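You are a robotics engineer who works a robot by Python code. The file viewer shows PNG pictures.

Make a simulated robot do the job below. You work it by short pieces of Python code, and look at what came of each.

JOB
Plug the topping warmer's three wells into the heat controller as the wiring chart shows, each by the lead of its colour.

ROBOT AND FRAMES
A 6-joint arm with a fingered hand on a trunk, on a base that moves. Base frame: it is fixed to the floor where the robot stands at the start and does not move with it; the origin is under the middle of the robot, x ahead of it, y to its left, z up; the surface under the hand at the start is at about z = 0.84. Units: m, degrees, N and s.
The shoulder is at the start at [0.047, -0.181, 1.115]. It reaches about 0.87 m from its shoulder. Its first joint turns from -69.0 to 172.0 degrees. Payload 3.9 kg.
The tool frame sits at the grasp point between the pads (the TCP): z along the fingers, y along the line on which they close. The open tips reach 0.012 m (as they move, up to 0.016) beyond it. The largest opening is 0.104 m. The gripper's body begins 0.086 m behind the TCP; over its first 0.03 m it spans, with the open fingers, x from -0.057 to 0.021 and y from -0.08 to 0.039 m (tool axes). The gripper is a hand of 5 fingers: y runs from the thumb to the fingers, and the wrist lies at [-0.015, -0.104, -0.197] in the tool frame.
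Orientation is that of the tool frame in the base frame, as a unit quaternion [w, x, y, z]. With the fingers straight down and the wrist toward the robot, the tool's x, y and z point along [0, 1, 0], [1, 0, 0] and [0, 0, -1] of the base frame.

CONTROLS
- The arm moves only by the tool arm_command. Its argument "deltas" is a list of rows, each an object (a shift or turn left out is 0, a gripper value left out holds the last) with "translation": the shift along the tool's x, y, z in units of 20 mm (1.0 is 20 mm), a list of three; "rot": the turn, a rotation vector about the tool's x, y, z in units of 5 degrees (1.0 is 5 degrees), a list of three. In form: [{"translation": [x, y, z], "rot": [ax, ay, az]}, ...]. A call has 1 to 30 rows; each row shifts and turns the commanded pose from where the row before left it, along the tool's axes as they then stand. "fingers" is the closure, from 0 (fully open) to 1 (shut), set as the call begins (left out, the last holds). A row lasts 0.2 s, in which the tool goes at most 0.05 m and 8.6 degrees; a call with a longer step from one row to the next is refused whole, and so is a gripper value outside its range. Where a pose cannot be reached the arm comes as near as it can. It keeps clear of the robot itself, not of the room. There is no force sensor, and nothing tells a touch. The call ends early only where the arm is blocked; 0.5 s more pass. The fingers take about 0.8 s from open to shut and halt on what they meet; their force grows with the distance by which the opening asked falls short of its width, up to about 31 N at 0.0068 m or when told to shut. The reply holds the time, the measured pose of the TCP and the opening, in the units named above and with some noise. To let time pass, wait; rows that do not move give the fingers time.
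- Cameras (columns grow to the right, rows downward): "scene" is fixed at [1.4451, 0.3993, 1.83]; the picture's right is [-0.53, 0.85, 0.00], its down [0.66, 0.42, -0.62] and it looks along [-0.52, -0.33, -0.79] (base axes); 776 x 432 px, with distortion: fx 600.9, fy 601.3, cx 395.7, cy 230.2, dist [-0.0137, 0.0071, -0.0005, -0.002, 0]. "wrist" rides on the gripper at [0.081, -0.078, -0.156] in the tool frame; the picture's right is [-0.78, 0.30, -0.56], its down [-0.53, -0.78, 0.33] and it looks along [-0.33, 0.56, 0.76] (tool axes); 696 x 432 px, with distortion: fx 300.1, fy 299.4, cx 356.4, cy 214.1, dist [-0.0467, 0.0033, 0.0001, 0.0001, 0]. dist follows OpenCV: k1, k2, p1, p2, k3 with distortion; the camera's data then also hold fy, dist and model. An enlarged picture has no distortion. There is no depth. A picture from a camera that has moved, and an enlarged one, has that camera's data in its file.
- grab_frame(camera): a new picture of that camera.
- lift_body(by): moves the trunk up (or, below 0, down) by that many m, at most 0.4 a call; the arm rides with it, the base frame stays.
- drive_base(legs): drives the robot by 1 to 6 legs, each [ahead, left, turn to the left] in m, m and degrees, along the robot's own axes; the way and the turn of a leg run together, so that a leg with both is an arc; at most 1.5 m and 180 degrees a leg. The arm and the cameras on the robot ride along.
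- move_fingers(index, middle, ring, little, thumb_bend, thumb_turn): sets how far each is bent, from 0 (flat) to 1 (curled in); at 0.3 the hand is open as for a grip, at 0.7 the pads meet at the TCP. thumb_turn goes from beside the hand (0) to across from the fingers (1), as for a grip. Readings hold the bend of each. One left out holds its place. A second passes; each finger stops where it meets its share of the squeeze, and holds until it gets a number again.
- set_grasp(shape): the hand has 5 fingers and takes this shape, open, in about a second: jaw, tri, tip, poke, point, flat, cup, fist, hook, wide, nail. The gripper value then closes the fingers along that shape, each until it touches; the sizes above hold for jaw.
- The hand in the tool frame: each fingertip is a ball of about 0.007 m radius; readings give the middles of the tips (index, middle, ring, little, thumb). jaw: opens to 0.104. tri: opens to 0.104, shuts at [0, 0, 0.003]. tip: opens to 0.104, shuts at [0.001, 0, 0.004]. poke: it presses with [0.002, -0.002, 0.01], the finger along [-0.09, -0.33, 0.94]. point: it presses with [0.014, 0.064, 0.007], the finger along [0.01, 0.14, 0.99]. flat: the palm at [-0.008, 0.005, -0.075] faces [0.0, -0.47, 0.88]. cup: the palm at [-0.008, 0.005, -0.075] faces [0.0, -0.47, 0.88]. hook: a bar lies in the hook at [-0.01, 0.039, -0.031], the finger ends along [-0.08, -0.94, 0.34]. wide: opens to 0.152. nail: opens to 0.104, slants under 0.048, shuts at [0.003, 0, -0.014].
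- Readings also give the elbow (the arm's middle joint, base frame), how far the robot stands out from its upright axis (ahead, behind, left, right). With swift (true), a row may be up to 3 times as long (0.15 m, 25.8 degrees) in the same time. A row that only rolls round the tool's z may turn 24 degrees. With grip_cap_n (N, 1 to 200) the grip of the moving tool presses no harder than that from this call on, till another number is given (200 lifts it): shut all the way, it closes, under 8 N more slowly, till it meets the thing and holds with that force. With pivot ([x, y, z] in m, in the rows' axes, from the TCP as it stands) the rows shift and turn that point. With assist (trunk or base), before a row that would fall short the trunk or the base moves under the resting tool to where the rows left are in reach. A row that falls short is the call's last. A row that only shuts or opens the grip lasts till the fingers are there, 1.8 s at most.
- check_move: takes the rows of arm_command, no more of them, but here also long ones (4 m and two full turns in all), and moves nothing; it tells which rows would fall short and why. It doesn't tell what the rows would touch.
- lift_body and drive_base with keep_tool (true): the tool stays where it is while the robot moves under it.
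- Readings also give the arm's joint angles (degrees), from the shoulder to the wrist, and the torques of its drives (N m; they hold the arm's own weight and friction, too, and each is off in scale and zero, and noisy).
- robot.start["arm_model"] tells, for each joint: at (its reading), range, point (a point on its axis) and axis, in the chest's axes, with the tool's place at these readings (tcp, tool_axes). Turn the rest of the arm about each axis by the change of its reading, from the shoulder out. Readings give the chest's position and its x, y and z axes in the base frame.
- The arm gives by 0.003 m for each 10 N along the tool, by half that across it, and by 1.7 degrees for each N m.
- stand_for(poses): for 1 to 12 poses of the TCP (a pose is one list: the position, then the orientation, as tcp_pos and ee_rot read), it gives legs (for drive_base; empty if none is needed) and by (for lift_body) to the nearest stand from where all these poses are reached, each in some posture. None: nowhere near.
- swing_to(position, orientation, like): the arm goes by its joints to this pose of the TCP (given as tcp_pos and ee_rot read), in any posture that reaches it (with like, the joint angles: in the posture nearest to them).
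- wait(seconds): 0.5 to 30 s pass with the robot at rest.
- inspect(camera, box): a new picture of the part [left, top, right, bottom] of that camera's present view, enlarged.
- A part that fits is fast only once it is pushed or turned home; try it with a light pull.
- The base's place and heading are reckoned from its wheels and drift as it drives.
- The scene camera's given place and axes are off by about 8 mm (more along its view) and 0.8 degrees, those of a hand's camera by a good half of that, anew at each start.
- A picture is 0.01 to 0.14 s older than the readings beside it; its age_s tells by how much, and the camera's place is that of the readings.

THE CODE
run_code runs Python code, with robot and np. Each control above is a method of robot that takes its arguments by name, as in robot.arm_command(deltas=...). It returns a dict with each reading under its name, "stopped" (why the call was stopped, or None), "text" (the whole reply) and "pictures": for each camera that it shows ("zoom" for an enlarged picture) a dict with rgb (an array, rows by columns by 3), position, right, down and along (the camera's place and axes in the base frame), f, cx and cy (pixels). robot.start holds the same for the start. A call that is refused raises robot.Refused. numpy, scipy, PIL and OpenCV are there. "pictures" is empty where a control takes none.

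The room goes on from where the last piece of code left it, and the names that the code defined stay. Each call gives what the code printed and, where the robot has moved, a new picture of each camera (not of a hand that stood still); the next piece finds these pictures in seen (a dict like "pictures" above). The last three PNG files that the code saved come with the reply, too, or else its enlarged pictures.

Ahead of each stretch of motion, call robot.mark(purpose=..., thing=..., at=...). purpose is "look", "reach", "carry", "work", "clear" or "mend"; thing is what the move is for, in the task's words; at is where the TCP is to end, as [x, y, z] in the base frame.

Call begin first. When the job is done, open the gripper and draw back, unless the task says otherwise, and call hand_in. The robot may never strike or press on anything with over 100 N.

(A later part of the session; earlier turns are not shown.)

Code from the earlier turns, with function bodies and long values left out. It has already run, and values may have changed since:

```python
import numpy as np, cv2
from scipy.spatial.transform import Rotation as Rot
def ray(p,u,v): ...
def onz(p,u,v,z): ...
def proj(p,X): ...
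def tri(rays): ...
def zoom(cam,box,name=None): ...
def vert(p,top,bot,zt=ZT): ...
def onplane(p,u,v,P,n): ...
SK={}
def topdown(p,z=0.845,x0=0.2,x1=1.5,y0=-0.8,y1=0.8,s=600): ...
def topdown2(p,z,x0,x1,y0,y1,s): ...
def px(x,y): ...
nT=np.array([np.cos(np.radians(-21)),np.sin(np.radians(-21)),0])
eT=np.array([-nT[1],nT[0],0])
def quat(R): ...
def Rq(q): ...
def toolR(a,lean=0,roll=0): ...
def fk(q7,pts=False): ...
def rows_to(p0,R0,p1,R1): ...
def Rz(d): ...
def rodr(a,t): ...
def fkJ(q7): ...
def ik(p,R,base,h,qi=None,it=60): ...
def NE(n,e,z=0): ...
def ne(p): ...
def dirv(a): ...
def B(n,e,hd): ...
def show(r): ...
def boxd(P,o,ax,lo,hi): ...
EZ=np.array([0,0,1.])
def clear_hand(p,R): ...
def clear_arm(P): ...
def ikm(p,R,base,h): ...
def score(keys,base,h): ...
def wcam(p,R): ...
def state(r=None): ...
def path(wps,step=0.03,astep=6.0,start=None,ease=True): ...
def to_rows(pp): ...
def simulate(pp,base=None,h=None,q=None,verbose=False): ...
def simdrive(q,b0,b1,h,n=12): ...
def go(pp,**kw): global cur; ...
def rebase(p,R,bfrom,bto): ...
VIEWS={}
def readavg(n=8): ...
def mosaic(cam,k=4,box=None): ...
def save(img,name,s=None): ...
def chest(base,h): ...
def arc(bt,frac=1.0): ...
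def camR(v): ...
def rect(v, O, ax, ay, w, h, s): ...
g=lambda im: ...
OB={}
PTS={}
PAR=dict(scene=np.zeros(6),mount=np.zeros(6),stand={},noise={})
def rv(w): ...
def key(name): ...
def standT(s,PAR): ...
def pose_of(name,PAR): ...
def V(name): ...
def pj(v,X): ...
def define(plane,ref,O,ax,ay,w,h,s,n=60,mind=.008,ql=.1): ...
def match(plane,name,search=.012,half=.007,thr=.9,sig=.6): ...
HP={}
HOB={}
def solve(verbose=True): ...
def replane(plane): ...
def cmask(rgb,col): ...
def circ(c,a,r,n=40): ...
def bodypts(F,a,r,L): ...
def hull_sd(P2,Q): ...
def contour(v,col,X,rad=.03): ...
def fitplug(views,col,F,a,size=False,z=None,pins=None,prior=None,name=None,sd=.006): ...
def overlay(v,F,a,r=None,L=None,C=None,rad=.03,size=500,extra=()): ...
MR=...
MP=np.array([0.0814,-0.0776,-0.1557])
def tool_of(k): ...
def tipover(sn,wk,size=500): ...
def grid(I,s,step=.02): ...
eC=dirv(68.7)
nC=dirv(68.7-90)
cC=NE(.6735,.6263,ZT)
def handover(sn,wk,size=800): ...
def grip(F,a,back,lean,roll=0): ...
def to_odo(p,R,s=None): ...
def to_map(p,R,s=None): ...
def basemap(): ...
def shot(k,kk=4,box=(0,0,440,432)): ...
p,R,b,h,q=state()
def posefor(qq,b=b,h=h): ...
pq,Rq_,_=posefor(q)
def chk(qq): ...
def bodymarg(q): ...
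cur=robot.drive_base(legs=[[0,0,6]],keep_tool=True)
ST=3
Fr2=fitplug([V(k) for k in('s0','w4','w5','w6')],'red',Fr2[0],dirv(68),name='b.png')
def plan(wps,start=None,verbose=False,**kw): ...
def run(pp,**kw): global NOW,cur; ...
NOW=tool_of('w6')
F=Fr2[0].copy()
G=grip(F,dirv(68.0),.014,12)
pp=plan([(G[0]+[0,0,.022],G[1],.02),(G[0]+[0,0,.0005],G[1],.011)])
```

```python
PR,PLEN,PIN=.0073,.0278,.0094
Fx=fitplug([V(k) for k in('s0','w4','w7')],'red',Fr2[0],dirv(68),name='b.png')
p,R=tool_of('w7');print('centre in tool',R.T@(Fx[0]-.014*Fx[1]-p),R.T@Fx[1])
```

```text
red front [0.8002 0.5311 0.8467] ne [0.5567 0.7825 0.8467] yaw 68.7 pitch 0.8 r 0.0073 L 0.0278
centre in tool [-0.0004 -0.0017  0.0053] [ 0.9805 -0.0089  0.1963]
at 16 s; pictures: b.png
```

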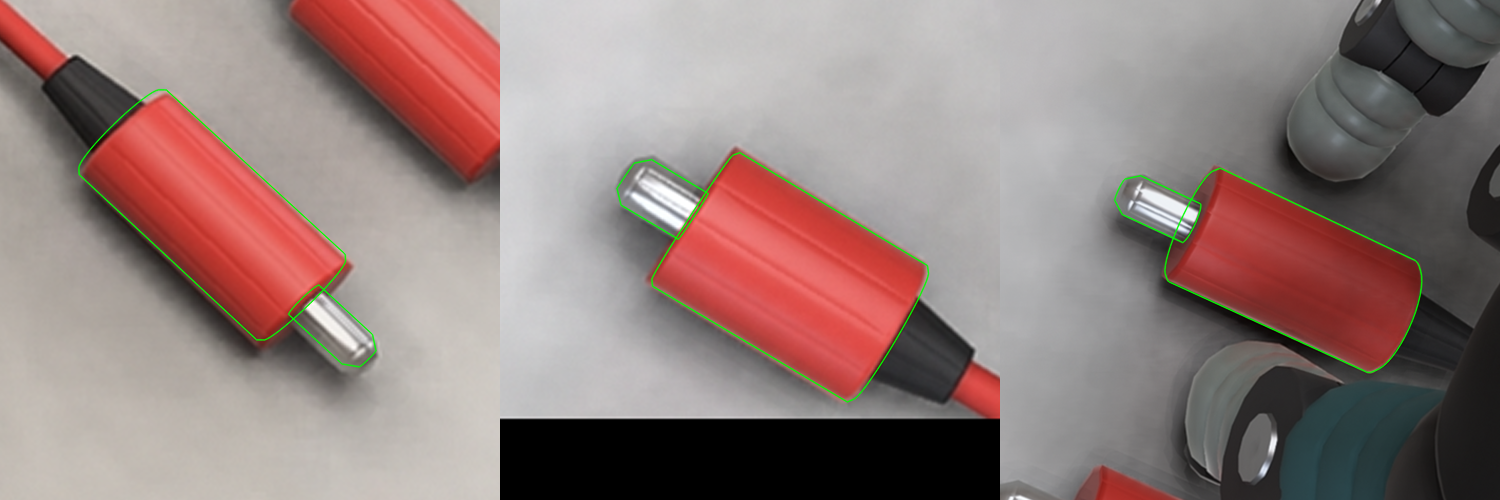

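```python
pp=[NOW,(NOW[0]+[0,0,-.0012],NOW[1])];pp+=[pp[-1]]*4
run(pp,fingers=1.0,grip_cap_n=7)
def held(k,col,sview=None,name='b.png',guess=None):
    p,R=tool_of(k);Ft,at=guess or HELD
    F,a=fitplug([V(k)]+([V(sview)] if sview else []),col,p+R@Ft,R@at,name=name,sd=.003)
    Ft,at=R.T@(F-p),R.T@a;print('in tool: front',Ft,'centre',Ft-.014*at,'axis',at,'lean %.1f yaw %.1f'%(np.degrees(np.arctan2(at[2],at[0])),np.degrees(np.arcsin(at[1]))))
    return Ft,at
HELD=(R.T@(Fx[0]-p),R.T@Fx[1])
shot('w8',6,(300,225,400,330));HELD=held('w8','red')
```

```text
{'stopped': None, 'time_s': 17.5, 'tcp_pos': [0.7981, 0.5196, 0.8526], 'ee_rot': [-0.06, 0.823, 0.559, 0.087], 'opening': 0.007, 'bend': [0.67, 0.97, 0.99, 1.0, 0.67, 1.0], 'joint angles': [20.1, -3.8, 0.0, 96.9, -38.7, -94.8, 76.0], 'robot x, y, heading': [0.2886, 0.2476, 60.0], 'chest position': [0.2801, 0.2297, 1.2215]}
tips [[0.0018, 0.0097, 0.0043], [-0.0078, -0.0036, -0.0536], [-0.0245, -0.0075, -0.0616], [-0.0356, -0.0066, -0.0669], [-0.0002, -0.0148, 0.004]]
torques [7.82, 0.02, -0.55, 5.38, -1.01, 0.11, -0.05]
miss mm [-2.8532  0.2473  1.536 ] [0.1535 0.0336 0.0835]
red front [0.7988 0.5333 0.8476] ne [0.5546 0.7841 0.8476] yaw 69.9 pitch -2.3 r 0.0073 L 0.0278
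in tool: front [ 0.0148 -0.0035  0.0071] centre [ 0.0013 -0.0031  0.0036] axis [ 0.9679 -0.0295  0.2494] lean 14.4 yaw -1.7
at 18 s; pictures: scene, wrist, b.png
```

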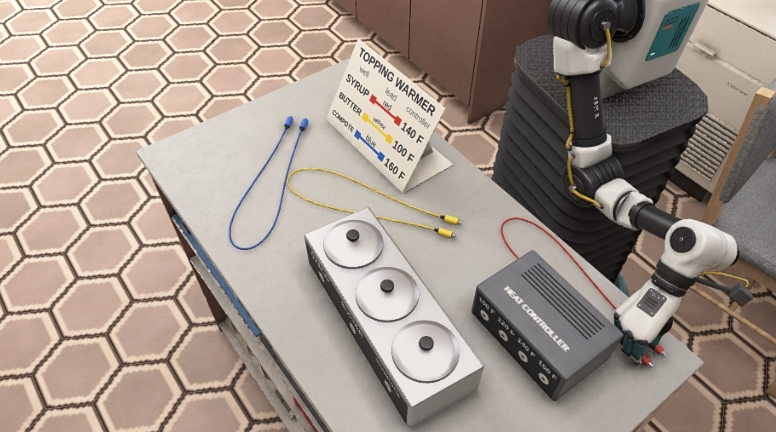

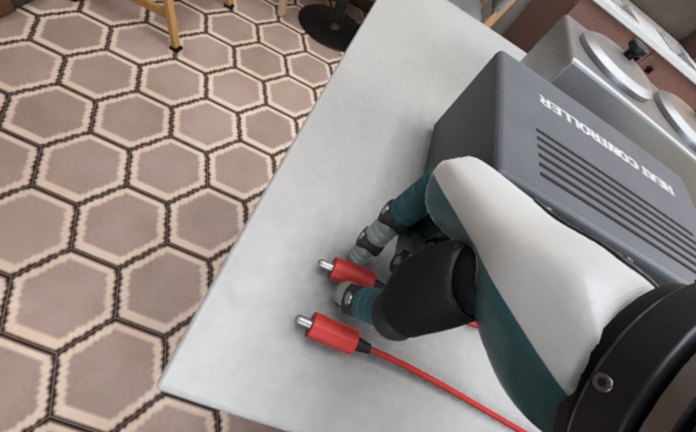

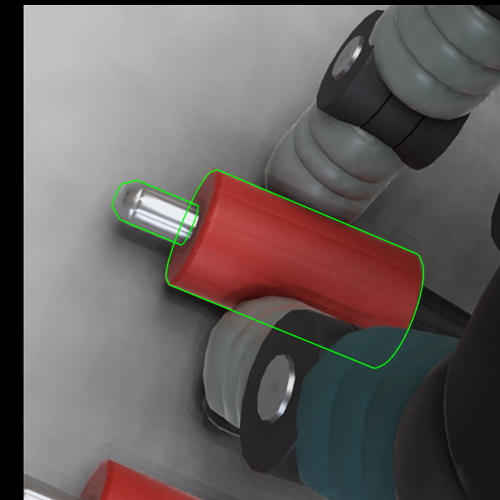

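```python
def PT_(n,e,z,yaw,lean=12,roll=0): return (NE(n,e,z),toolR(dirv(yaw),lean,roll))
pp=plan([(NOW[0]+[0,0,.012]+.004*eT,NOW[1],.012),PT_(.56,.795,.885,70)+(.025,),PT_(.64,.82,.91,92)+(.035,),PT_(.73,.82,.92,122)+(.035,)],verbose=True)
qe=simulate(pp,basemap());B2=B(.18,.42,44)
end=simdrive(qe,basemap(),B2,state()[3])
pp2=path([PT_(.83,.685,.935,155)],start=end);q3=simulate(pp2,B2,q=qe,verbose=True)
c=wcam(*pp2[-1]);print(ne(c['position']),[proj(c,SK[k]) for k in('100','120','140','160')])
pp3=path([grip(SK['140']+.02*nC+[0,0,.02],-nC,.014,13),grip(SK['140']+.012*nC,-nC,.014,13),grip(SK['140'],-nC,.014,13)],start=pp2[-1],step=.015);simulate(pp3,B2,q=q3,verbose=True)
```

```text
0 [0.559 0.767 0.851] [ 19.  -3.  97. -38. -95.  76.] 0.0 (0.075, 'table') (0.0049, 'ctrl', 6)
1 [0.559 0.77  0.861] [ 21.  -3.  97. -38. -96.  75.] 0.0 (0.075, 'table') (0.0049, 'ctrl', 6)
2 [0.558 0.787 0.877] [ 24.  -4.  96. -38. -97.  74.] 0.0 (0.079, 'table') (0.0106, 'ctrl', 6)
3 [0.565 0.797 0.889] [ 26.  -2.  95. -36. -97.  70.] 0.0 (0.073, 'table') (0.005, 'ctrl', 8)
4 [0.583 0.803 0.897] [ 27.   2.  96. -29. -96.  66.] 0.0 (0.057, 'table') (0.0096, 'ctrl', 8)
5 [0.606 0.81  0.903] [ 28.   7.  96. -22. -94.  62.] 0.0 (0.042, 'table') (0.0199, 'ctrl', 9)
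6 [0.629 0.817 0.908] [ 29.  12.  95. -14. -92.  58.] 0.0 (0.037, 'table') (0.0288, 'ctrl', 9)
7 [0.648 0.822 0.911] [ 29.  16.  94.  -7. -90.  54.] 0.0 (0.039, 'table') (0.036, 'ctrl', 9)
8 [0.665 0.824 0.914] [ 29.  21.  93.   0. -87.  50.] 0.0 (0.045, 'ctrl') (0.0415, 'ctrl', 9)
9 [0.682 0.825 0.916] [ 30.  25.  92.   7. -84.  45.] 0.0 (0.032, 'ctrl') (0.0458, 'ctrl', 9)
10 [0.699 0.825 0.918] [ 30.  29.  90.  15. -82.  40.] 0.0 (0.026, 'ctrl') (0.0487, 'ctrl', 9)
11 [0.715 0.823 0.92 ] [ 30.  33.  88.  22. -79.  35.] 0.0 (0.026, 'ctrl') (0.0498, 'ctrl', 12)
12 [0.73 0.82 0.92] [ 31.  36.  86.  29. -76.  28.] 0.0 (0.031, 'ctrl') (0.0458, 'ctrl', 12)
rows 12 err,marg,arm,hand,dq [0, 18, (0.026, 'ctrl', 10), (0.0049, 'ctrl', 6, 0), 8] end q [ 31.  36.  86.  29. -76.  28.]
check: every row is in reach
rows 12 err,marg,arm,hand,dq [0, 18, (0.026, 'ctrl', 10), (0.0049, 'ctrl', 6, 0), 8] end q [ 31.  36.  86.  29. -76.  28.]
drive [(0.031, 'ctrl'), (0.0266, 'ctrl', 11)] end tcp [0.846 0.74  0.92 ]
0 [0.846 0.74  0.92 ] [ 31.  36.  86.  29. -76.  28.] 0.0 (0.047, 'ctrl') (0.0623, 'warmer', 9)
1 [0.844 0.734 0.922] [ 30.  39.  86.  35. -76.  23.] 0.0 (0.06, 'ctrl') (0.0601, 'warmer', 9)
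2 [0.842 0.728 0.923] [ 29.  41.  86.  41. -75.  18.] 0.0 (0.069, 'ctrl') (0.0534, 'warmer', 11)
3 [0.841 0.722 0.925] [ 29.  44.  86.  47. -75.  13.] 0.0 (0.078, 'ctrl') (0.0459, 'warmer', 11)
4 [0.839 0.716 0.927] [ 29.  46.  85.  52. -75.   7.] 0.0 (0.085, 'ctrl') (0.0387, 'warmer', 11)
5 [0.837 0.709 0.928] [ 29.  47.  84.  58. -76.   1.] 0.0 (0.091, 'ctrl') (0.0319, 'warmer', 11)
6 [0.835 0.703 0.93 ] [ 30.  48.  83.  62. -77.  -5.] 0.0 (0.096, 'ctrl') (0.0256, 'warmer', 11)
7 [0.834 0.697 0.932] [ 31.  49.  81.  66. -79. -11.] 0.0 (0.101, 'ctrl') (0.02, 'warmer', 11)
8 [0.832 0.691 0.933] [ 32.  50.  79.  70. -82. -18.] 0.0 (0.104, 'ctrl') (0.0153, 'warmer', 11)
9 [0.83  0.685 0.935] [ 34.  50.  77.  73. -85. -24.] 0.0 (0.104, 'knobs') (0.0118, 'warmer', 11)
rows 9 err,marg,arm,hand,dq [0, 30, (0.047, 'ctrl', 0), (0.0118, 'warmer', 11, 9), 6] end q [ 34.  50.  77.  73. -85. -24.]
[0.7775 0.61   1.1045] [array([105.0168, 469.7515]), array([156.2587, 370.9576]), array([197.4804, 293.5394]), array([230.6202, 232.5629])]
0 [0.83  0.685 0.935] [ 34.  50.  77.  73. -85. -24.] 0.0 (0.104, 'knobs') (0.0118, 'warmer', 11)
1 [0.816 0.674 0.931] [ 28.  53.  82.  77. -82. -22.] 0.0 (0.101, 'sign') (0.0095, 'warmer', 11)
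2 [0.803 0.665 0.924] [ 23.  56.  86.  80. -79. -20.] 0.0 (0.083, 'sign') (0.0166, 'warmer', 11)
3 [0.793 0.659 0.916] [ 19.  58.  89.  83. -76. -20.] 0.0 (0.07, 'sign') (0.0164, 'warmer', 7)
4 [0.784 0.654 0.906] [ 16.  59.  90.  84. -74. -20.] 0.0 (0.062, 'sign') (0.0086, 'warmer', 9)
5 [0.777 0.652 0.895] [ 14.  59.  91.  85. -72. -21.] 0.0 (0.055, 'sign') (0.006, 'warmer', 9)
6 [0.772 0.652 0.879] [ 13.  58.  91.  83. -71. -21.] 0.0 (0.05, 'sign') (0.0094, 'warmer', 9)
7 [0.758 0.652 0.879] [ 10.  59.  95.  84. -69. -19.] 0.0 (0.043, 'sign') (0.0074, 'ctrl', 1)
rows 7 err,marg,arm,hand,dq [0, 30, (0.043, 'sign', 7), (0.006, 'warmer', 9, 5), 6] end q [ 10.  59.  95.  84. -69. -19.]
at 18 s; pictures: scene, wrist
```

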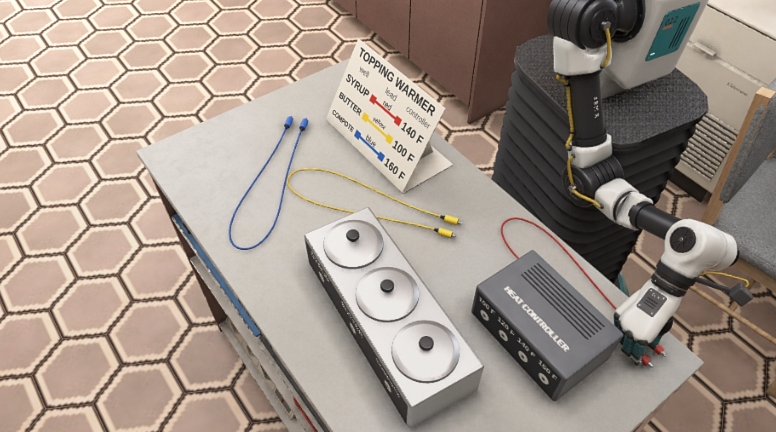

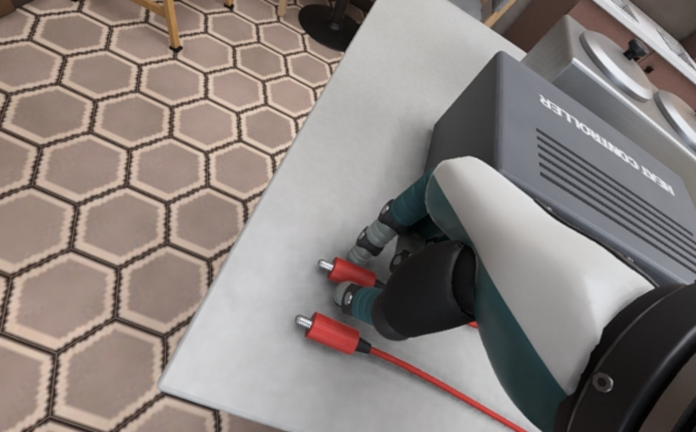

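```python
robot.mark(purpose='carry',thing='red lead plug to 140 F',at=[float(x) for x in SK['140']+.015*nC])
pp=plan([(NOW[0]+[0,0,.012]+.004*eT,NOW[1],.012),PT_(.556,.812,.885,69)+(.025,),PT_(.64,.83,.91,92)+(.035,),PT_(.73,.82,.925,122)+(.035,)])
run(pp,fingers=1.0,grip_cap_n=20)
shot('w9',6,(300,225,400,330));HELD=held('w9','red')
VIEWS['s9']=mosaic('scene',5,(480,200,700,432));save(VIEWS['s9'],'a.png',.7)
```

```text
rows 12 err,marg,arm,hand,dq [0, 19, (0.024, 'ctrl', 11), (0.0049, 'ctrl', 6, 0), 8] end q [ 31.  37.  86.  29. -77.  28.]
check: every row is in reach
{'stopped': None, 'time_s': 20.5, 'tcp_pos': [0.9798, 0.5107, 0.9272], 'ee_rot': [-0.092, 0.482, 0.87, 0.052], 'opening': 0.0039, 'bend': [0.66, 1.0, 1.0, 1.0, 0.68, 1.0], 'joint angles': [32.1, 35.6, 0.0, 86.3, 28.0, -78.0, 28.6], 'robot x, y, heading': [0.2886, 0.2476, 60.0], 'chest position': [0.2823, 0.2289, 1.2209]}
tips [[0.001, 0.01, 0.0054], [-0.0091, -0.0018, -0.0589], [-0.0255, -0.0051, -0.0662], [-0.0375, -0.0063, -0.0712], [0.002, -0.0134, 0.0044]]
torques [10.18, 10.63, -0.55, 7.34, -0.94, 0.63, 0.01]
miss mm [0.0014 2.356  2.2491] [ 0.1682 -0.017  -0.2817]
red front [0.9673 0.5192 0.9188] ne [0.717  0.8313 0.9188] yaw 115.3 pitch 2.7 r 0.0073 L 0.0278
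in tool: front [ 0.0146 -0.0002  0.0092] centre [ 0.0009 -0.0017  0.0069] axis [0.9803 0.1119 0.1628] lean 9.4 yaw 6.4
at 21 s; pictures: scene, wrist, b.png, a.png
```

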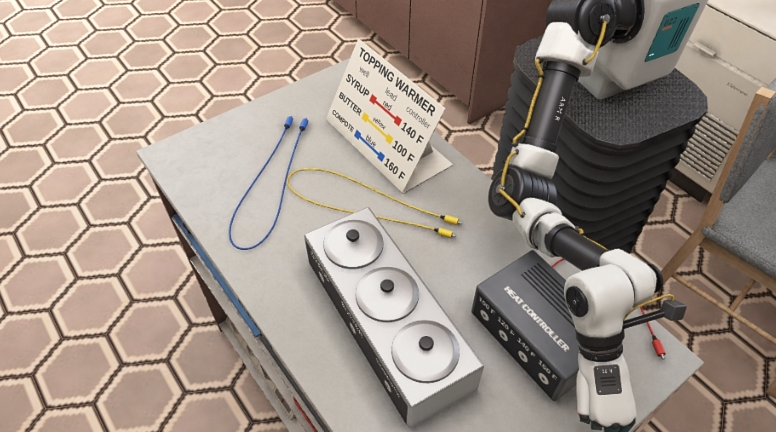

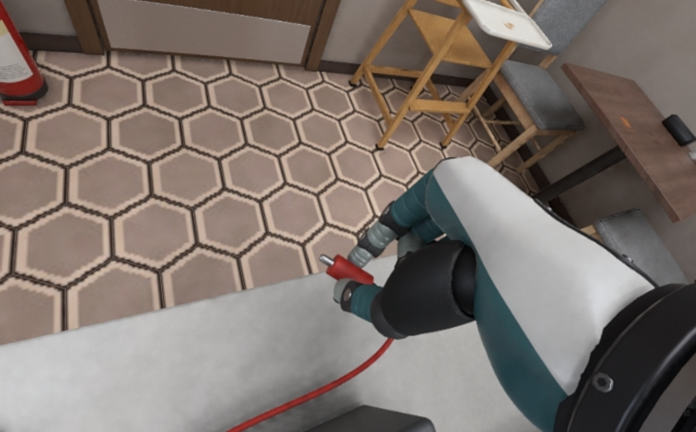

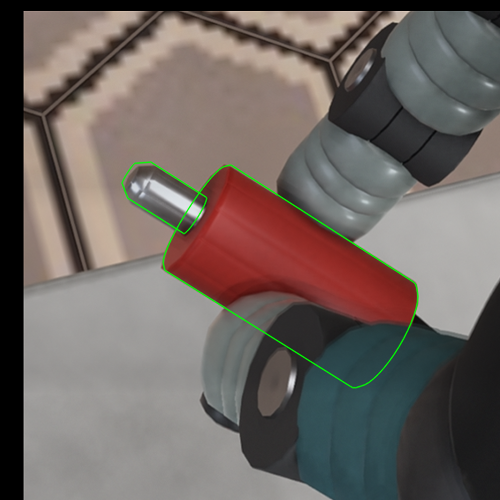

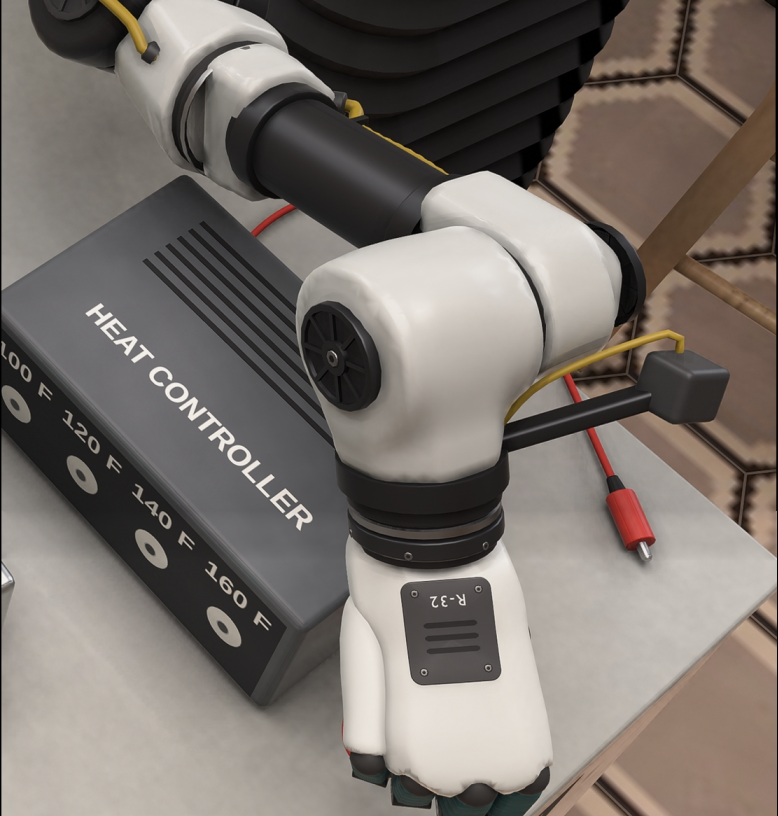

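```python
def odobase(bm):
    p,R=to_odo([bm[0],bm[1],0],Rz(bm[2]));return [p[0],p[1],np.degrees(np.arctan2(R[1,0],R[0,0]))]
def drive(bm,keep=False,legs=None):
    global cur,ST,NOW
    b0_=basemap();leg=legs or [arc(odobase(bm))];print('legs',np.round(leg,3))
    cur=robot.drive_base(legs=leg,keep_tool=keep) if keep else robot.drive_base(legs=leg);show(cur)
    print([l for l in cur['text'].split('\n') if 'bump' in l or 'short' in l or 'reach' in l])
    PAR['stand'][ST+1]=PAR['stand'][ST].copy();ST+=1
    if not keep: NOW=rebase(*NOW,b0_,basemap())
    print('base ne',ne(np.r_[basemap()[:2],0]),basemap()[2],'tcp ne',ne(NOW[0]),'reading',ne(to_map(*state()[:2])[0]))
drive(B2)
shot('w10',4,(100,150,500,432));HELD=held('w10','red');save(VIEWS['w10'],'c.png',.5)
VIEWS['s10']=mosaic('scene',4,(440,200,710,432));save(VIEWS['s10'],'a.png',.8)
```

```text
legs [[  0.086   0.022 -15.704]]
{'stopped': None, 'time_s': 22.4, 'tcp_pos': [1.0604, 0.3934, 0.9258], 'ee_rot': [-0.081, 0.594, 0.798, 0.061], 'opening': 0.0063, 'bend': [0.67, 1.0, 1.0, 1.0, 0.66, 1.0], 'joint angles': [32.2, 35.4, 0.0, 86.3, 27.7, -78.2, 28.0], 'robot x, y, heading': [0.3206, 0.3281, 43.9], 'chest position': [0.3144, 0.3122, 1.221]}
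tips [[0.0027, 0.0095, 0.0037], [-0.0091, -0.0018, -0.0589], [-0.0255, -0.0051, -0.0662], [-0.0375, -0.0063, -0.0712], [0.0012, -0.0152, 0.0031]]
[]
base ne [0.177  0.4184 0.    ] 43.60401575366698 tcp ne [0.8451 0.7337 0.925 ] reading [0.846  0.741  0.9258]
red front [1.0491 0.4045 0.9211] ne [0.8345 0.7536 0.9211] yaw 105.4 pitch 4.6 r 0.0073 L 0.0278
in tool: front [ 0.0145 -0.0017  0.0092] centre [ 0.0006 -0.002   0.0074] axis [0.9921 0.0176 0.1243] lean 7.1 yaw 1.0
at 22 s; pictures: scene, wrist, b.png, c.png, a.png
```

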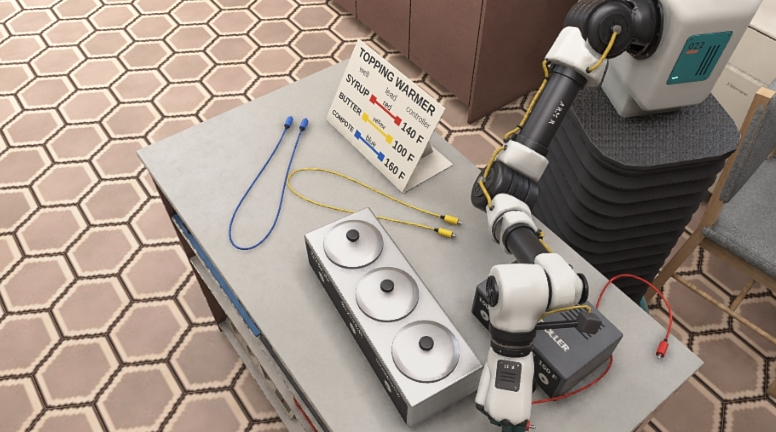

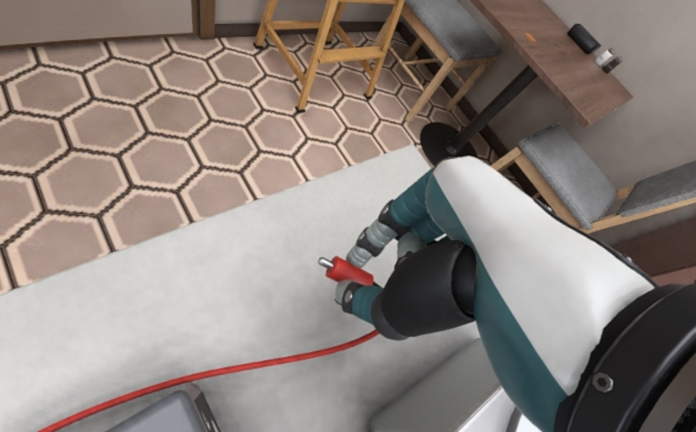

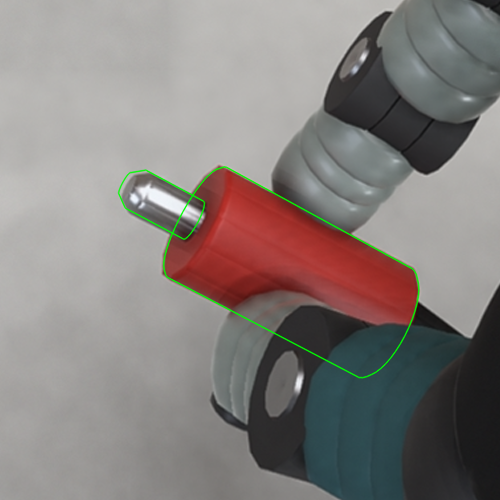

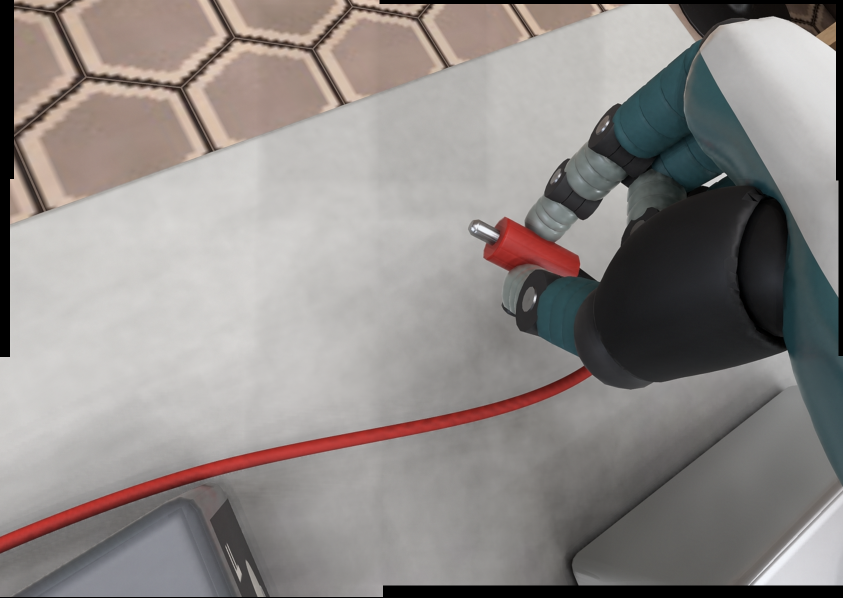

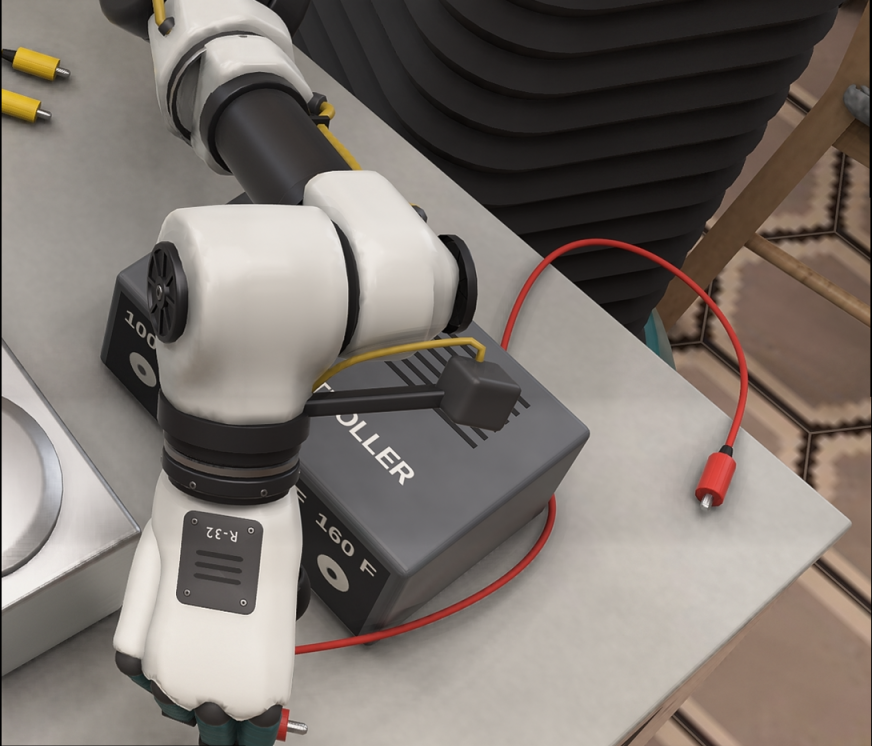

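```python
def camcrop(k,x0=-.17,x1=.10,y0=.05,y1=.32,size=500):
    v=VIEWS[k];s=size/(x1-x0)/v['f'];M=np.array([[s,0,-s*(v['cx']+x0*v['f'])],[0,s,-s*(v['cy']+y0*v['f'])]])
    return cv2.warpAffine(v['rgb'],M,(size,size),flags=cv2.INTER_CUBIC)
shot('w10b',6,(300,225,400,330))
save(np.hstack([camcrop(k) for k in('w7','w8','w9','w10b')]),'a.png')
VIEWS['s10b']=mosaic('scene',6,(470,340,590,432));save(VIEWS['s10b'],'b.png',1.3)
print(cur['text'])
```

```text
time_s: 22.4
tcp_pos: [1.0604, 0.3934, 0.9258]
ee_rot: [-0.081, 0.594, 0.798, 0.061]
opening: 0.0063
shape: tip
bend: [0.67, 1.0, 1.0, 1.0, 0.66, 1.0]
fingertips: [[0.0027, 0.0095, 0.0037], [-0.0091, -0.0018, -0.0589], [-0.0255, -0.0051, -0.0662], [-0.0375, -0.0063, -0.0712], [0.0012, -0.0152, 0.0031]]
joint angles: [32.2, 35.4, 0.0, 86.3, 27.7, -78.2, 28.0]
joint torques: [10.24, 12.27, -0.4, 7.15, -0.87, 0.64, 0.04]
elbow: [0.7111, 0.1844, 0.9983]
trunk travel left (down, up): [-0.326, 0.132]
robot x, y, heading: [0.3206, 0.3281, 43.9]
stands out: [0.612, 0.321, 0.284, 0.546]
chest position: [0.3144, 0.3122, 1.221]
chest axes: [[0.7169, 0.6955, -0.0489], [-0.6962, 0.7178, 0.0033], [0.0374, 0.0317, 0.9988]]
at 22 s; pictures: a.png, b.png
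```

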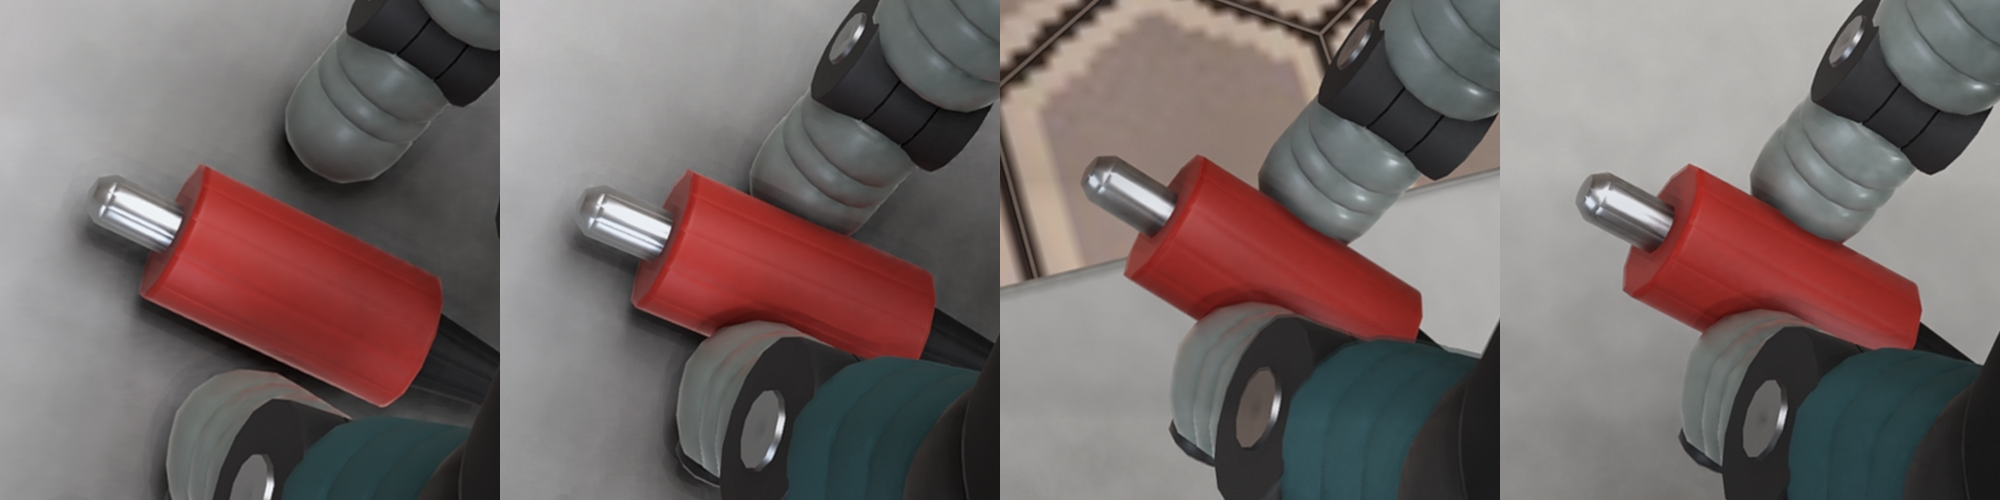

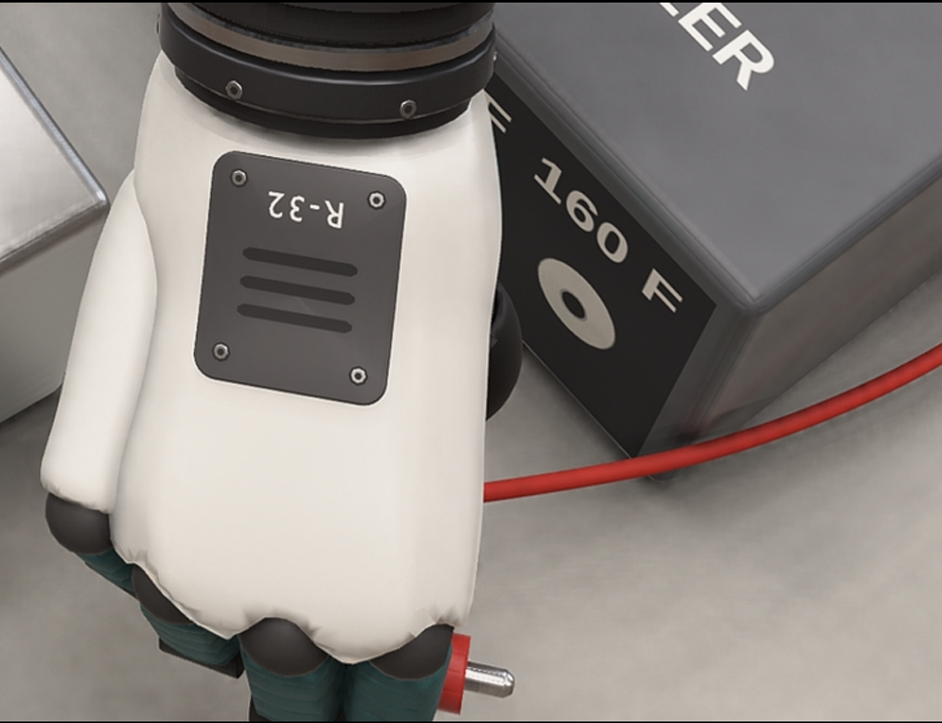

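```python
pp=plan([PT_(.845,.715,.95,156,12)+(.02,)],astep=5.5)
run(pp)
shot('w11',5,(0,60,440,432));HELD=held('w11','red');save(VIEWS['w11'],'c.png',.4)
VIEWS['s11']=mosaic('scene',6,(440,250,690,432));save(VIEWS['s11'],'a.png',.6)
```

```text
rows 10 err,marg,arm,hand,dq [0, 25, (0.051, 'ctrl', 0), (0.0453, 'warmer', 11, 9), 6] end q [ 48.  42.  63.  63. -90. -31.]
check: every row is in reach
{'stopped': None, 'time_s': 25.0, 'tcp_pos': [1.0545, 0.3757, 0.9503], 'ee_rot': [-0.101, 0.201, 0.974, 0.022], 'opening': 0.0051, 'bend': [0.67, 1.0, 1.0, 1.0, 0.68, 1.0], 'joint angles': [48.7, 41.6, 0.0, 64.2, 61.6, -90.7, -29.9], 'robot x, y, heading': [0.3206, 0.328, 43.9], 'chest position': [0.3133, 0.3118, 1.2206]}
tips [[0.0022, 0.0086, 0.0041], [-0.0091, -0.0018, -0.0589], [-0.0255, -0.0051, -0.0662], [-0.0375, -0.0063, -0.0712], [0.001, -0.0133, 0.0041]]
torques [11.43, 10.68, -0.45, 7.1, -0.31, 0.44, 0.0]
miss mm [4.2705 6.2086 0.3378] [ 0.0684 -0.1721  0.3701]
red front [1.0338 0.3768 0.9444] ne [0.8302 0.7222 0.9444] yaw 153.7 pitch 3.9 r 0.0073 L 0.0278
in tool: front [ 0.0152 -0.0016  0.0095] centre [ 0.0013 -0.0023  0.0076] axis [0.9896 0.044  0.1368] lean 7.9 yaw 2.5
at 27 s; pictures: scene, wrist, b.png, c.png, a.png
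```

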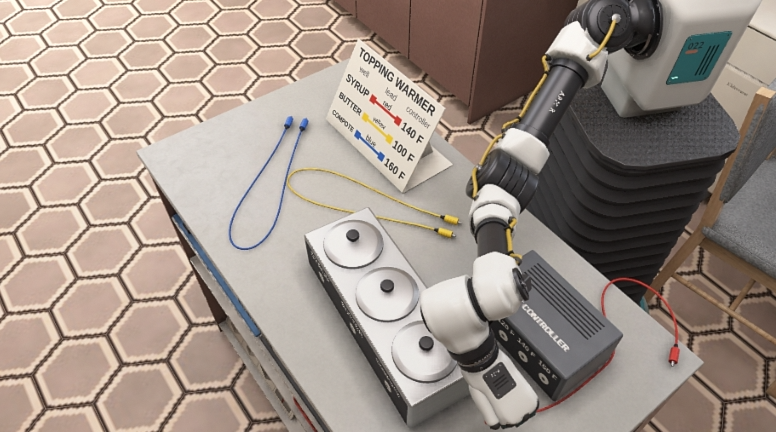

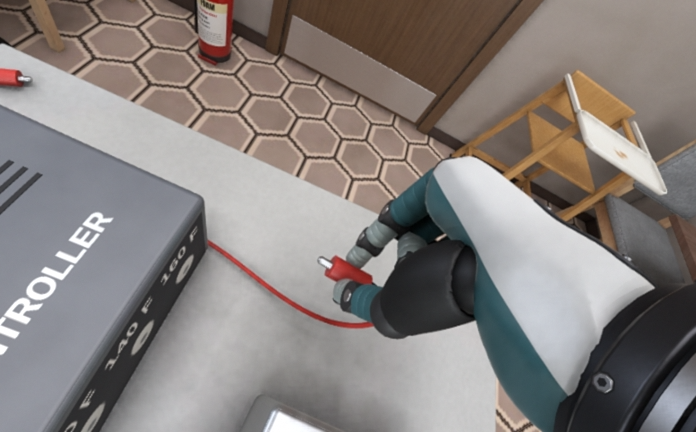

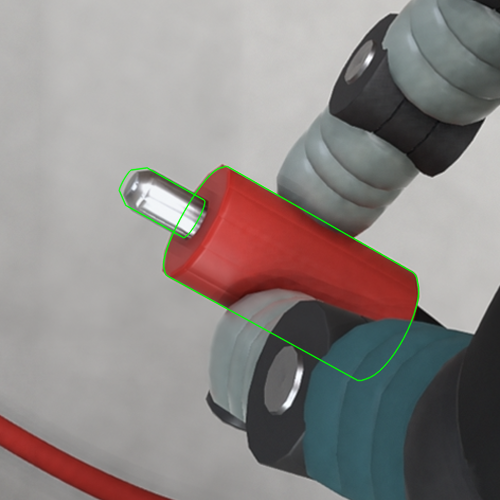

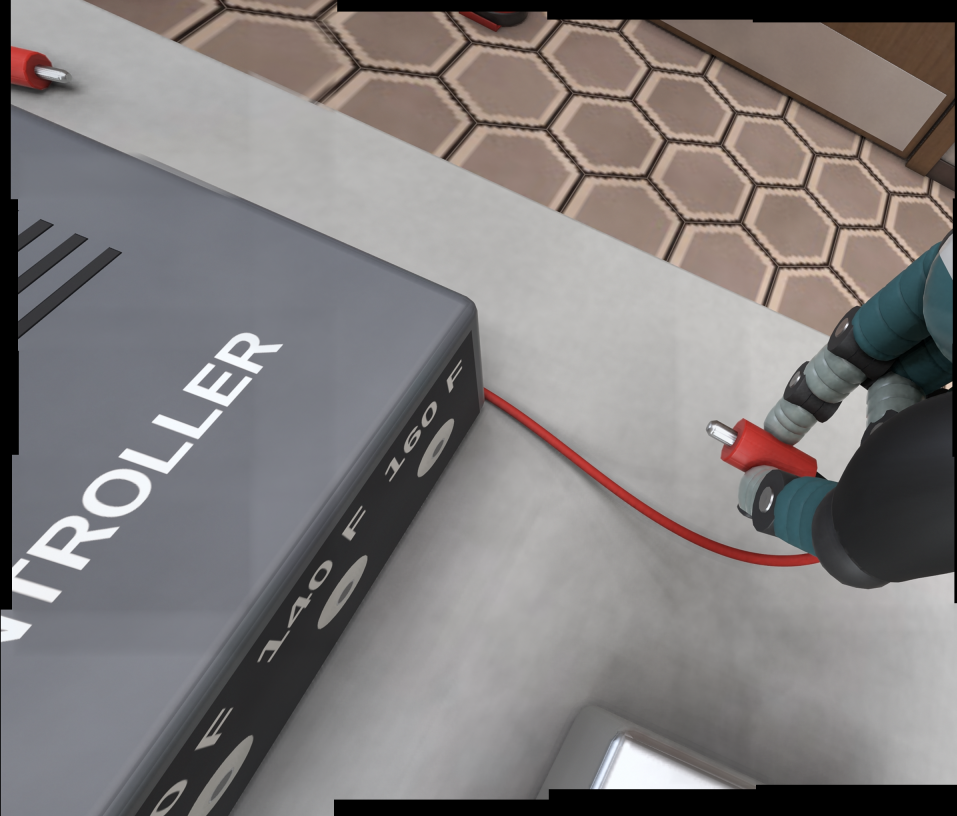

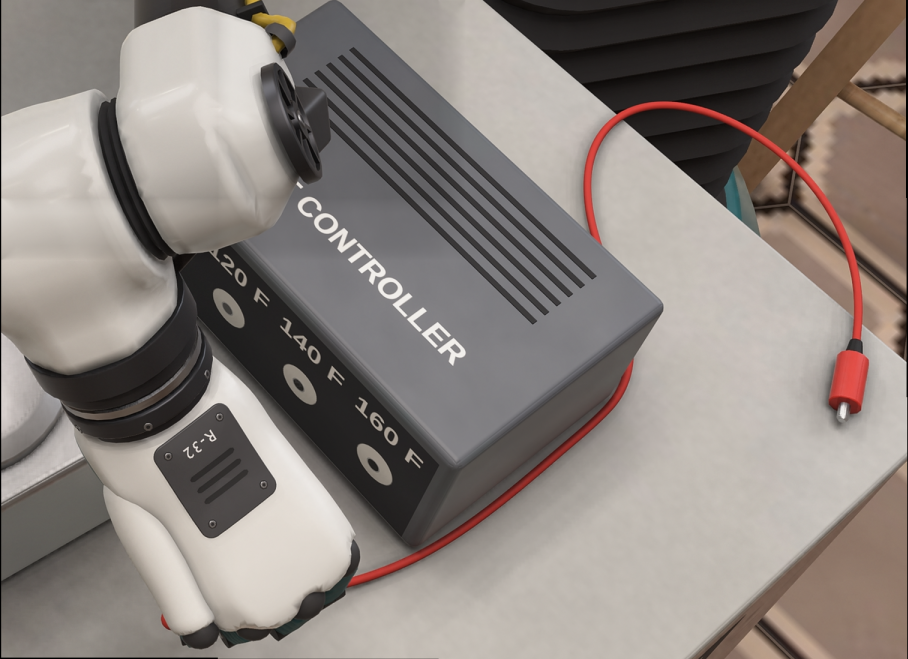

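```python
replane('ct')
match('ct','w11',search=.012,half=.007,thr=.88);_=solve(False)
match('ct','w11',search=.003,half=.006,thr=.9);_=solve()
replane('ct')
Of=cC+.07*nC+[0,0,.047]
save(np.vstack([grid(rect(V(k),Of,eC,-EZ,.24,.11,4000),4000,.01) for k in('s0','w11')]),'a.png')
```

```text
ct w11 15 of 18 shift mm [ 3.6 -2.6]
ct w11 16 of 16 shift mm [ 0. -0.]
cost 43.9 {'s0': (83, np.float64(0.1), np.float64(1.4)), 'w0': (25, np.float64(0.09), np.float64(0.4)), 'w1': (44, np.float64(0.09), np.float64(0.5)), 'w11': (16, np.float64(0.19), np.float64(1.3)), 'w2': (33, np.float64(0.12), np.float64(6.1)), 'w3': (6, np.float64(0.11), np.float64(0.2)), 'w4': (7, np.float64(0.15), np.float64(0.5)), 'w4b': (17, np.float64(0.13), np.float64(0.4)), 'w5b': (30, np.float64(0.14), np.float64(0.6)), 'w6b': (30, np.float64(0.1), np.float64(0.7)), 'w7b': (20, np.float64(0.16), np.float64(1.0))}
scene [  5.31   1.83 -11.56   0.26   0.25  -0.88] mount [-0.69 -1.11  0.78 -0.18 -0.19  0.41]
stands {2: [-6.14, -4.7, -0.1, -0.0, 0.0, -0.3], 3: [-5.07, -4.26, 0.06, 0.0, 0.0, -0.24], 4: [-3.65, -8.24, 0.03, 0.01, 0.01, 0.09]}
noise {'w6': [-0.75, 0.14, 0.12, -0.02, -0.06, -0.05], 'w7': [0.74, -0.2, -0.24, 0.01, 0.04, 0.08], 'w8': [-0.0, -0.0, 0.0, 0.0, -0.0, -0.0], 'w9': [-0.0, 0.0, -0.0, -0.0, -0.0, 0.0]}
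ctrl top z 0.9341636008196105
at 27 s; pictures: a.png
```

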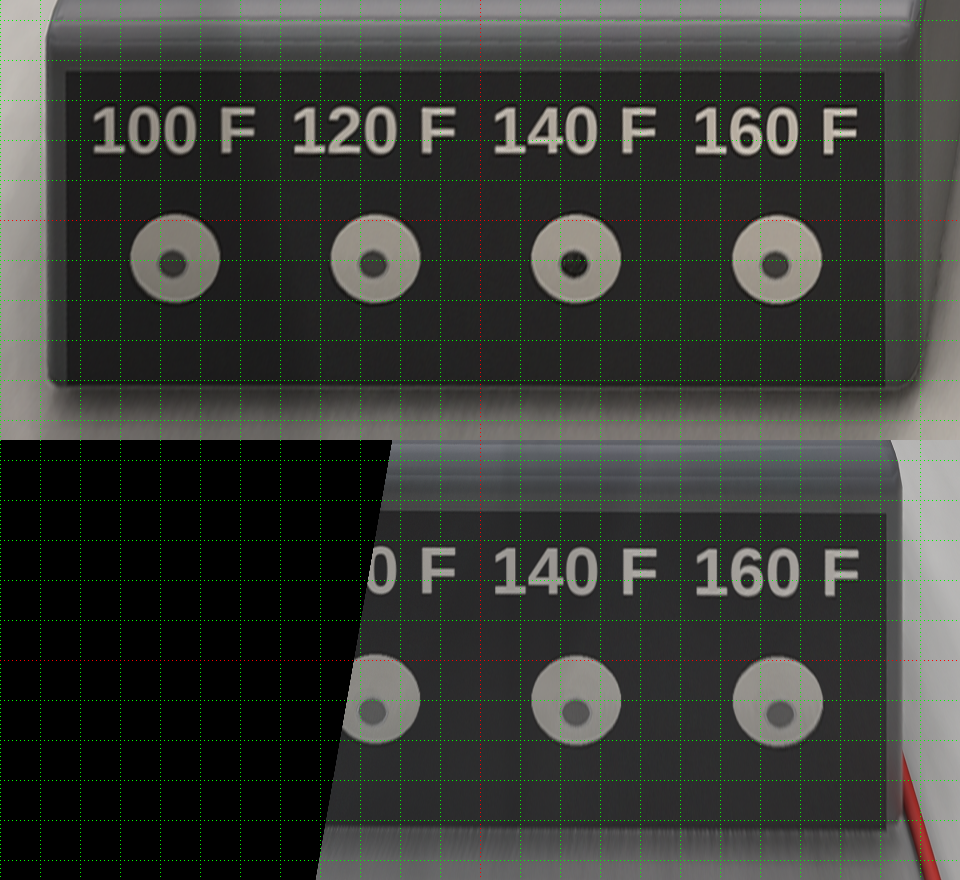

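```python
def ringfit(vn,X,ax,s=8000,ret=False):
    v=V(vn) if isinstance(vn,str) else vn;I=cv2.GaussianBlur(g(rect(v,X,ax,-EZ,.036,.032,s)),(0,0),1.2);H,W=I.shape
    lo=np.percentile(I,25);hi=np.percentile(I,88);m=(I>(lo+hi)/2).astype(np.uint8)
    cs,hi_=cv2.findContours(m,cv2.RETR_CCOMP,cv2.CHAIN_APPROX_NONE);i=int(np.argmax([cv2.contourArea(c) for c in cs]))
    e=cv2.fitEllipse(cs[i]);inner=[c for c,h_ in zip(cs,hi_[0]) if h_[3]==i and len(c)>20]
    f=lambda e:X+(e[0][0]-(W-1)/2)/s*ax-(e[0][1]-(H-1)/2)/s*EZ
    e2=cv2.fitEllipse(max(inner,key=len)) if inner else None
    return pj(v,f(e))[0],(pj(v,f(e2))[0] if e2 else None),np.round(np.array(e[1])/s*1000,1)
for k in('100','120','140','160'):
    X=SK[k].copy();X[2]=.878
    for vn in(['s0','w11'] if k in('140','160') else ['s0']):
        a,b_,sz=ringfit(vn,X,eC);OB[(vn,'ring'+k)]=(a,.4);OB[(vn,'hole'+k)]=(b_,.5);print(k,vn,sz)
    PTS['ring'+k]=X;PTS['hole'+k]=X.copy()
define('cf','s0',cC+.07*nC+[0,0,.069]+.035*eC,eC,-EZ,.125,.018,4000,n=10,mind=.009)
match('cf','w11',search=.002,half=.007,thr=.88)
# hand plate screws
SCR={'s10b':np.array([(238,177),(376,200),(220,351),(358,375)])/1.3,'s5':np.array([(328,211),(393,252),(269,285),(333,327)])/.8,'s3':np.array([(283,270),(317,303),(207,326),(241,358)])/.8,'s11':np.array([(168,456),(219,416),(212,524),(264,484)])/.6,'s9':np.array([(415,593),(478,591),(424,672),(488,668)])/.7}
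def screw(v,uv,X):
    rad=.0016*v['f']/((X-v['position'])@v['along']);n=int(rad*3)+4
    I=g(cv2.getRectSubPix(v['rgb'],(2*n+1,2*n+1),(float(uv[0]),float(uv[1]))));I=cv2.resize(I,None,fx=4,fy=4,interpolation=cv2.INTER_CUBIC)
    R_=cv2.GaussianBlur(I,(0,0),rad*4*.9)-cv2.GaussianBlur(I,(0,0),rad*4*.3);c=(I.shape[0]-1)/2;yy,xx=np.mgrid[:I.shape[0],:I.shape[1]]
    R_[np.hypot(xx-c,yy-c)>rad*4*1.0]=-1e9;j,i=np.unravel_index(R_.argmax(),R_.shape);return np.array(uv)+(np.array([i,j])-c)/4
for i in range(4):
    rays=[]
    for sn,wk in(('s5','w5'),('s3','w3'),('s11','w11')):
        o,d=ray(V(sn),*SCR[sn][i]);pw,Rw=pose_of(wk,PAR);rays.append((Rw.T@(o-pw),Rw.T@d))
    HP[f'sc{i}'],r=tri(rays);print(MP+MR@HP[f'sc{i}'],r)
def addhand(sn,wk,given=None,sig=.6,show_=None):
    v=V(sn);pw,Rw=pose_of(wk,PAR);Xs=[pw+Rw@HP[f'sc{i}'] for i in range(4)];uv=pj(v,np.array(Xs))
    if given is None:
        # slide the four-screw pattern to the best ring response
        rad=.0016*v['f']/((Xs[0]-v['position'])@v['along']);I=g(v['rgb']);Rs=np.minimum(cv2.GaussianBlur(I,(0,0),rad*.7)-cv2.GaussianBlur(I,(0,0),rad*2.2),25)-.05*np.maximum(cv2.GaussianBlur(I,(0,0),rad*2.5)-110,0)*8
        n=int(rad*5);sc=sum(cv2.getRectSubPix(Rs,(2*n+1,2*n+1),(float(u[0]),float(u[1]))) for u in uv);j,i=np.unravel_index(sc.argmax(),sc.shape);given=uv+[i-n,j-n]
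    out=[]
    for i in range(4):
        u=screw(v,given[i],Xs[i]);HOB[(sn,wk,f'sc{i}')]=(u,sig);c=cv2.resize(cv2.getRectSubPix(v['rgb'],(25,25),(float(u[0]),float(u[1]))),(100,100),interpolation=cv2.INTER_CUBIC);c[49:51,49:51]=(255,0,0);out.append(c)
    return np.hstack(out)
ims=[addhand(sn,wk,SCR[sn]) for sn,wk in(('s5','w5'),('s3','w3'),('s11','w11'),('s10b','w10'),('s9','w9'))]
ims+=[addhand(sn,wk) for sn,wk in(('s4','w4'),('s6','w6'),('s7','w7'))]
save(np.vstack(ims),'a.png')
```

```text
100 s0 [21.8 22.2]
120 s0 [21.9 22.2]
140 s0 [21.9 22.2]
140 w11 [22.1 22.3]
160 s0 [21.9 22.2]
160 w11 [22.1 22.4]
cf w11 10 of 10 shift mm [0.3 0.4]
[-0.0266 -0.0249 -0.1354] [0.0009028705921412254, 0.00048179069932795666, 0.00047668899497096013]
[-0.0023 -0.0252 -0.1351] [0.0009805017233369732, 0.0007720097804330091, 0.00038331066584323026]
[-0.0266 -0.     -0.1166] [0.0010461783543585193, 0.0007937429270413629, 0.0003965100686134467]
[-0.002  -0.0001 -0.1171] [0.0009648147451376436, 0.0006333043463865401, 0.0004558022897550702]
at 27 s; pictures: a.png
```

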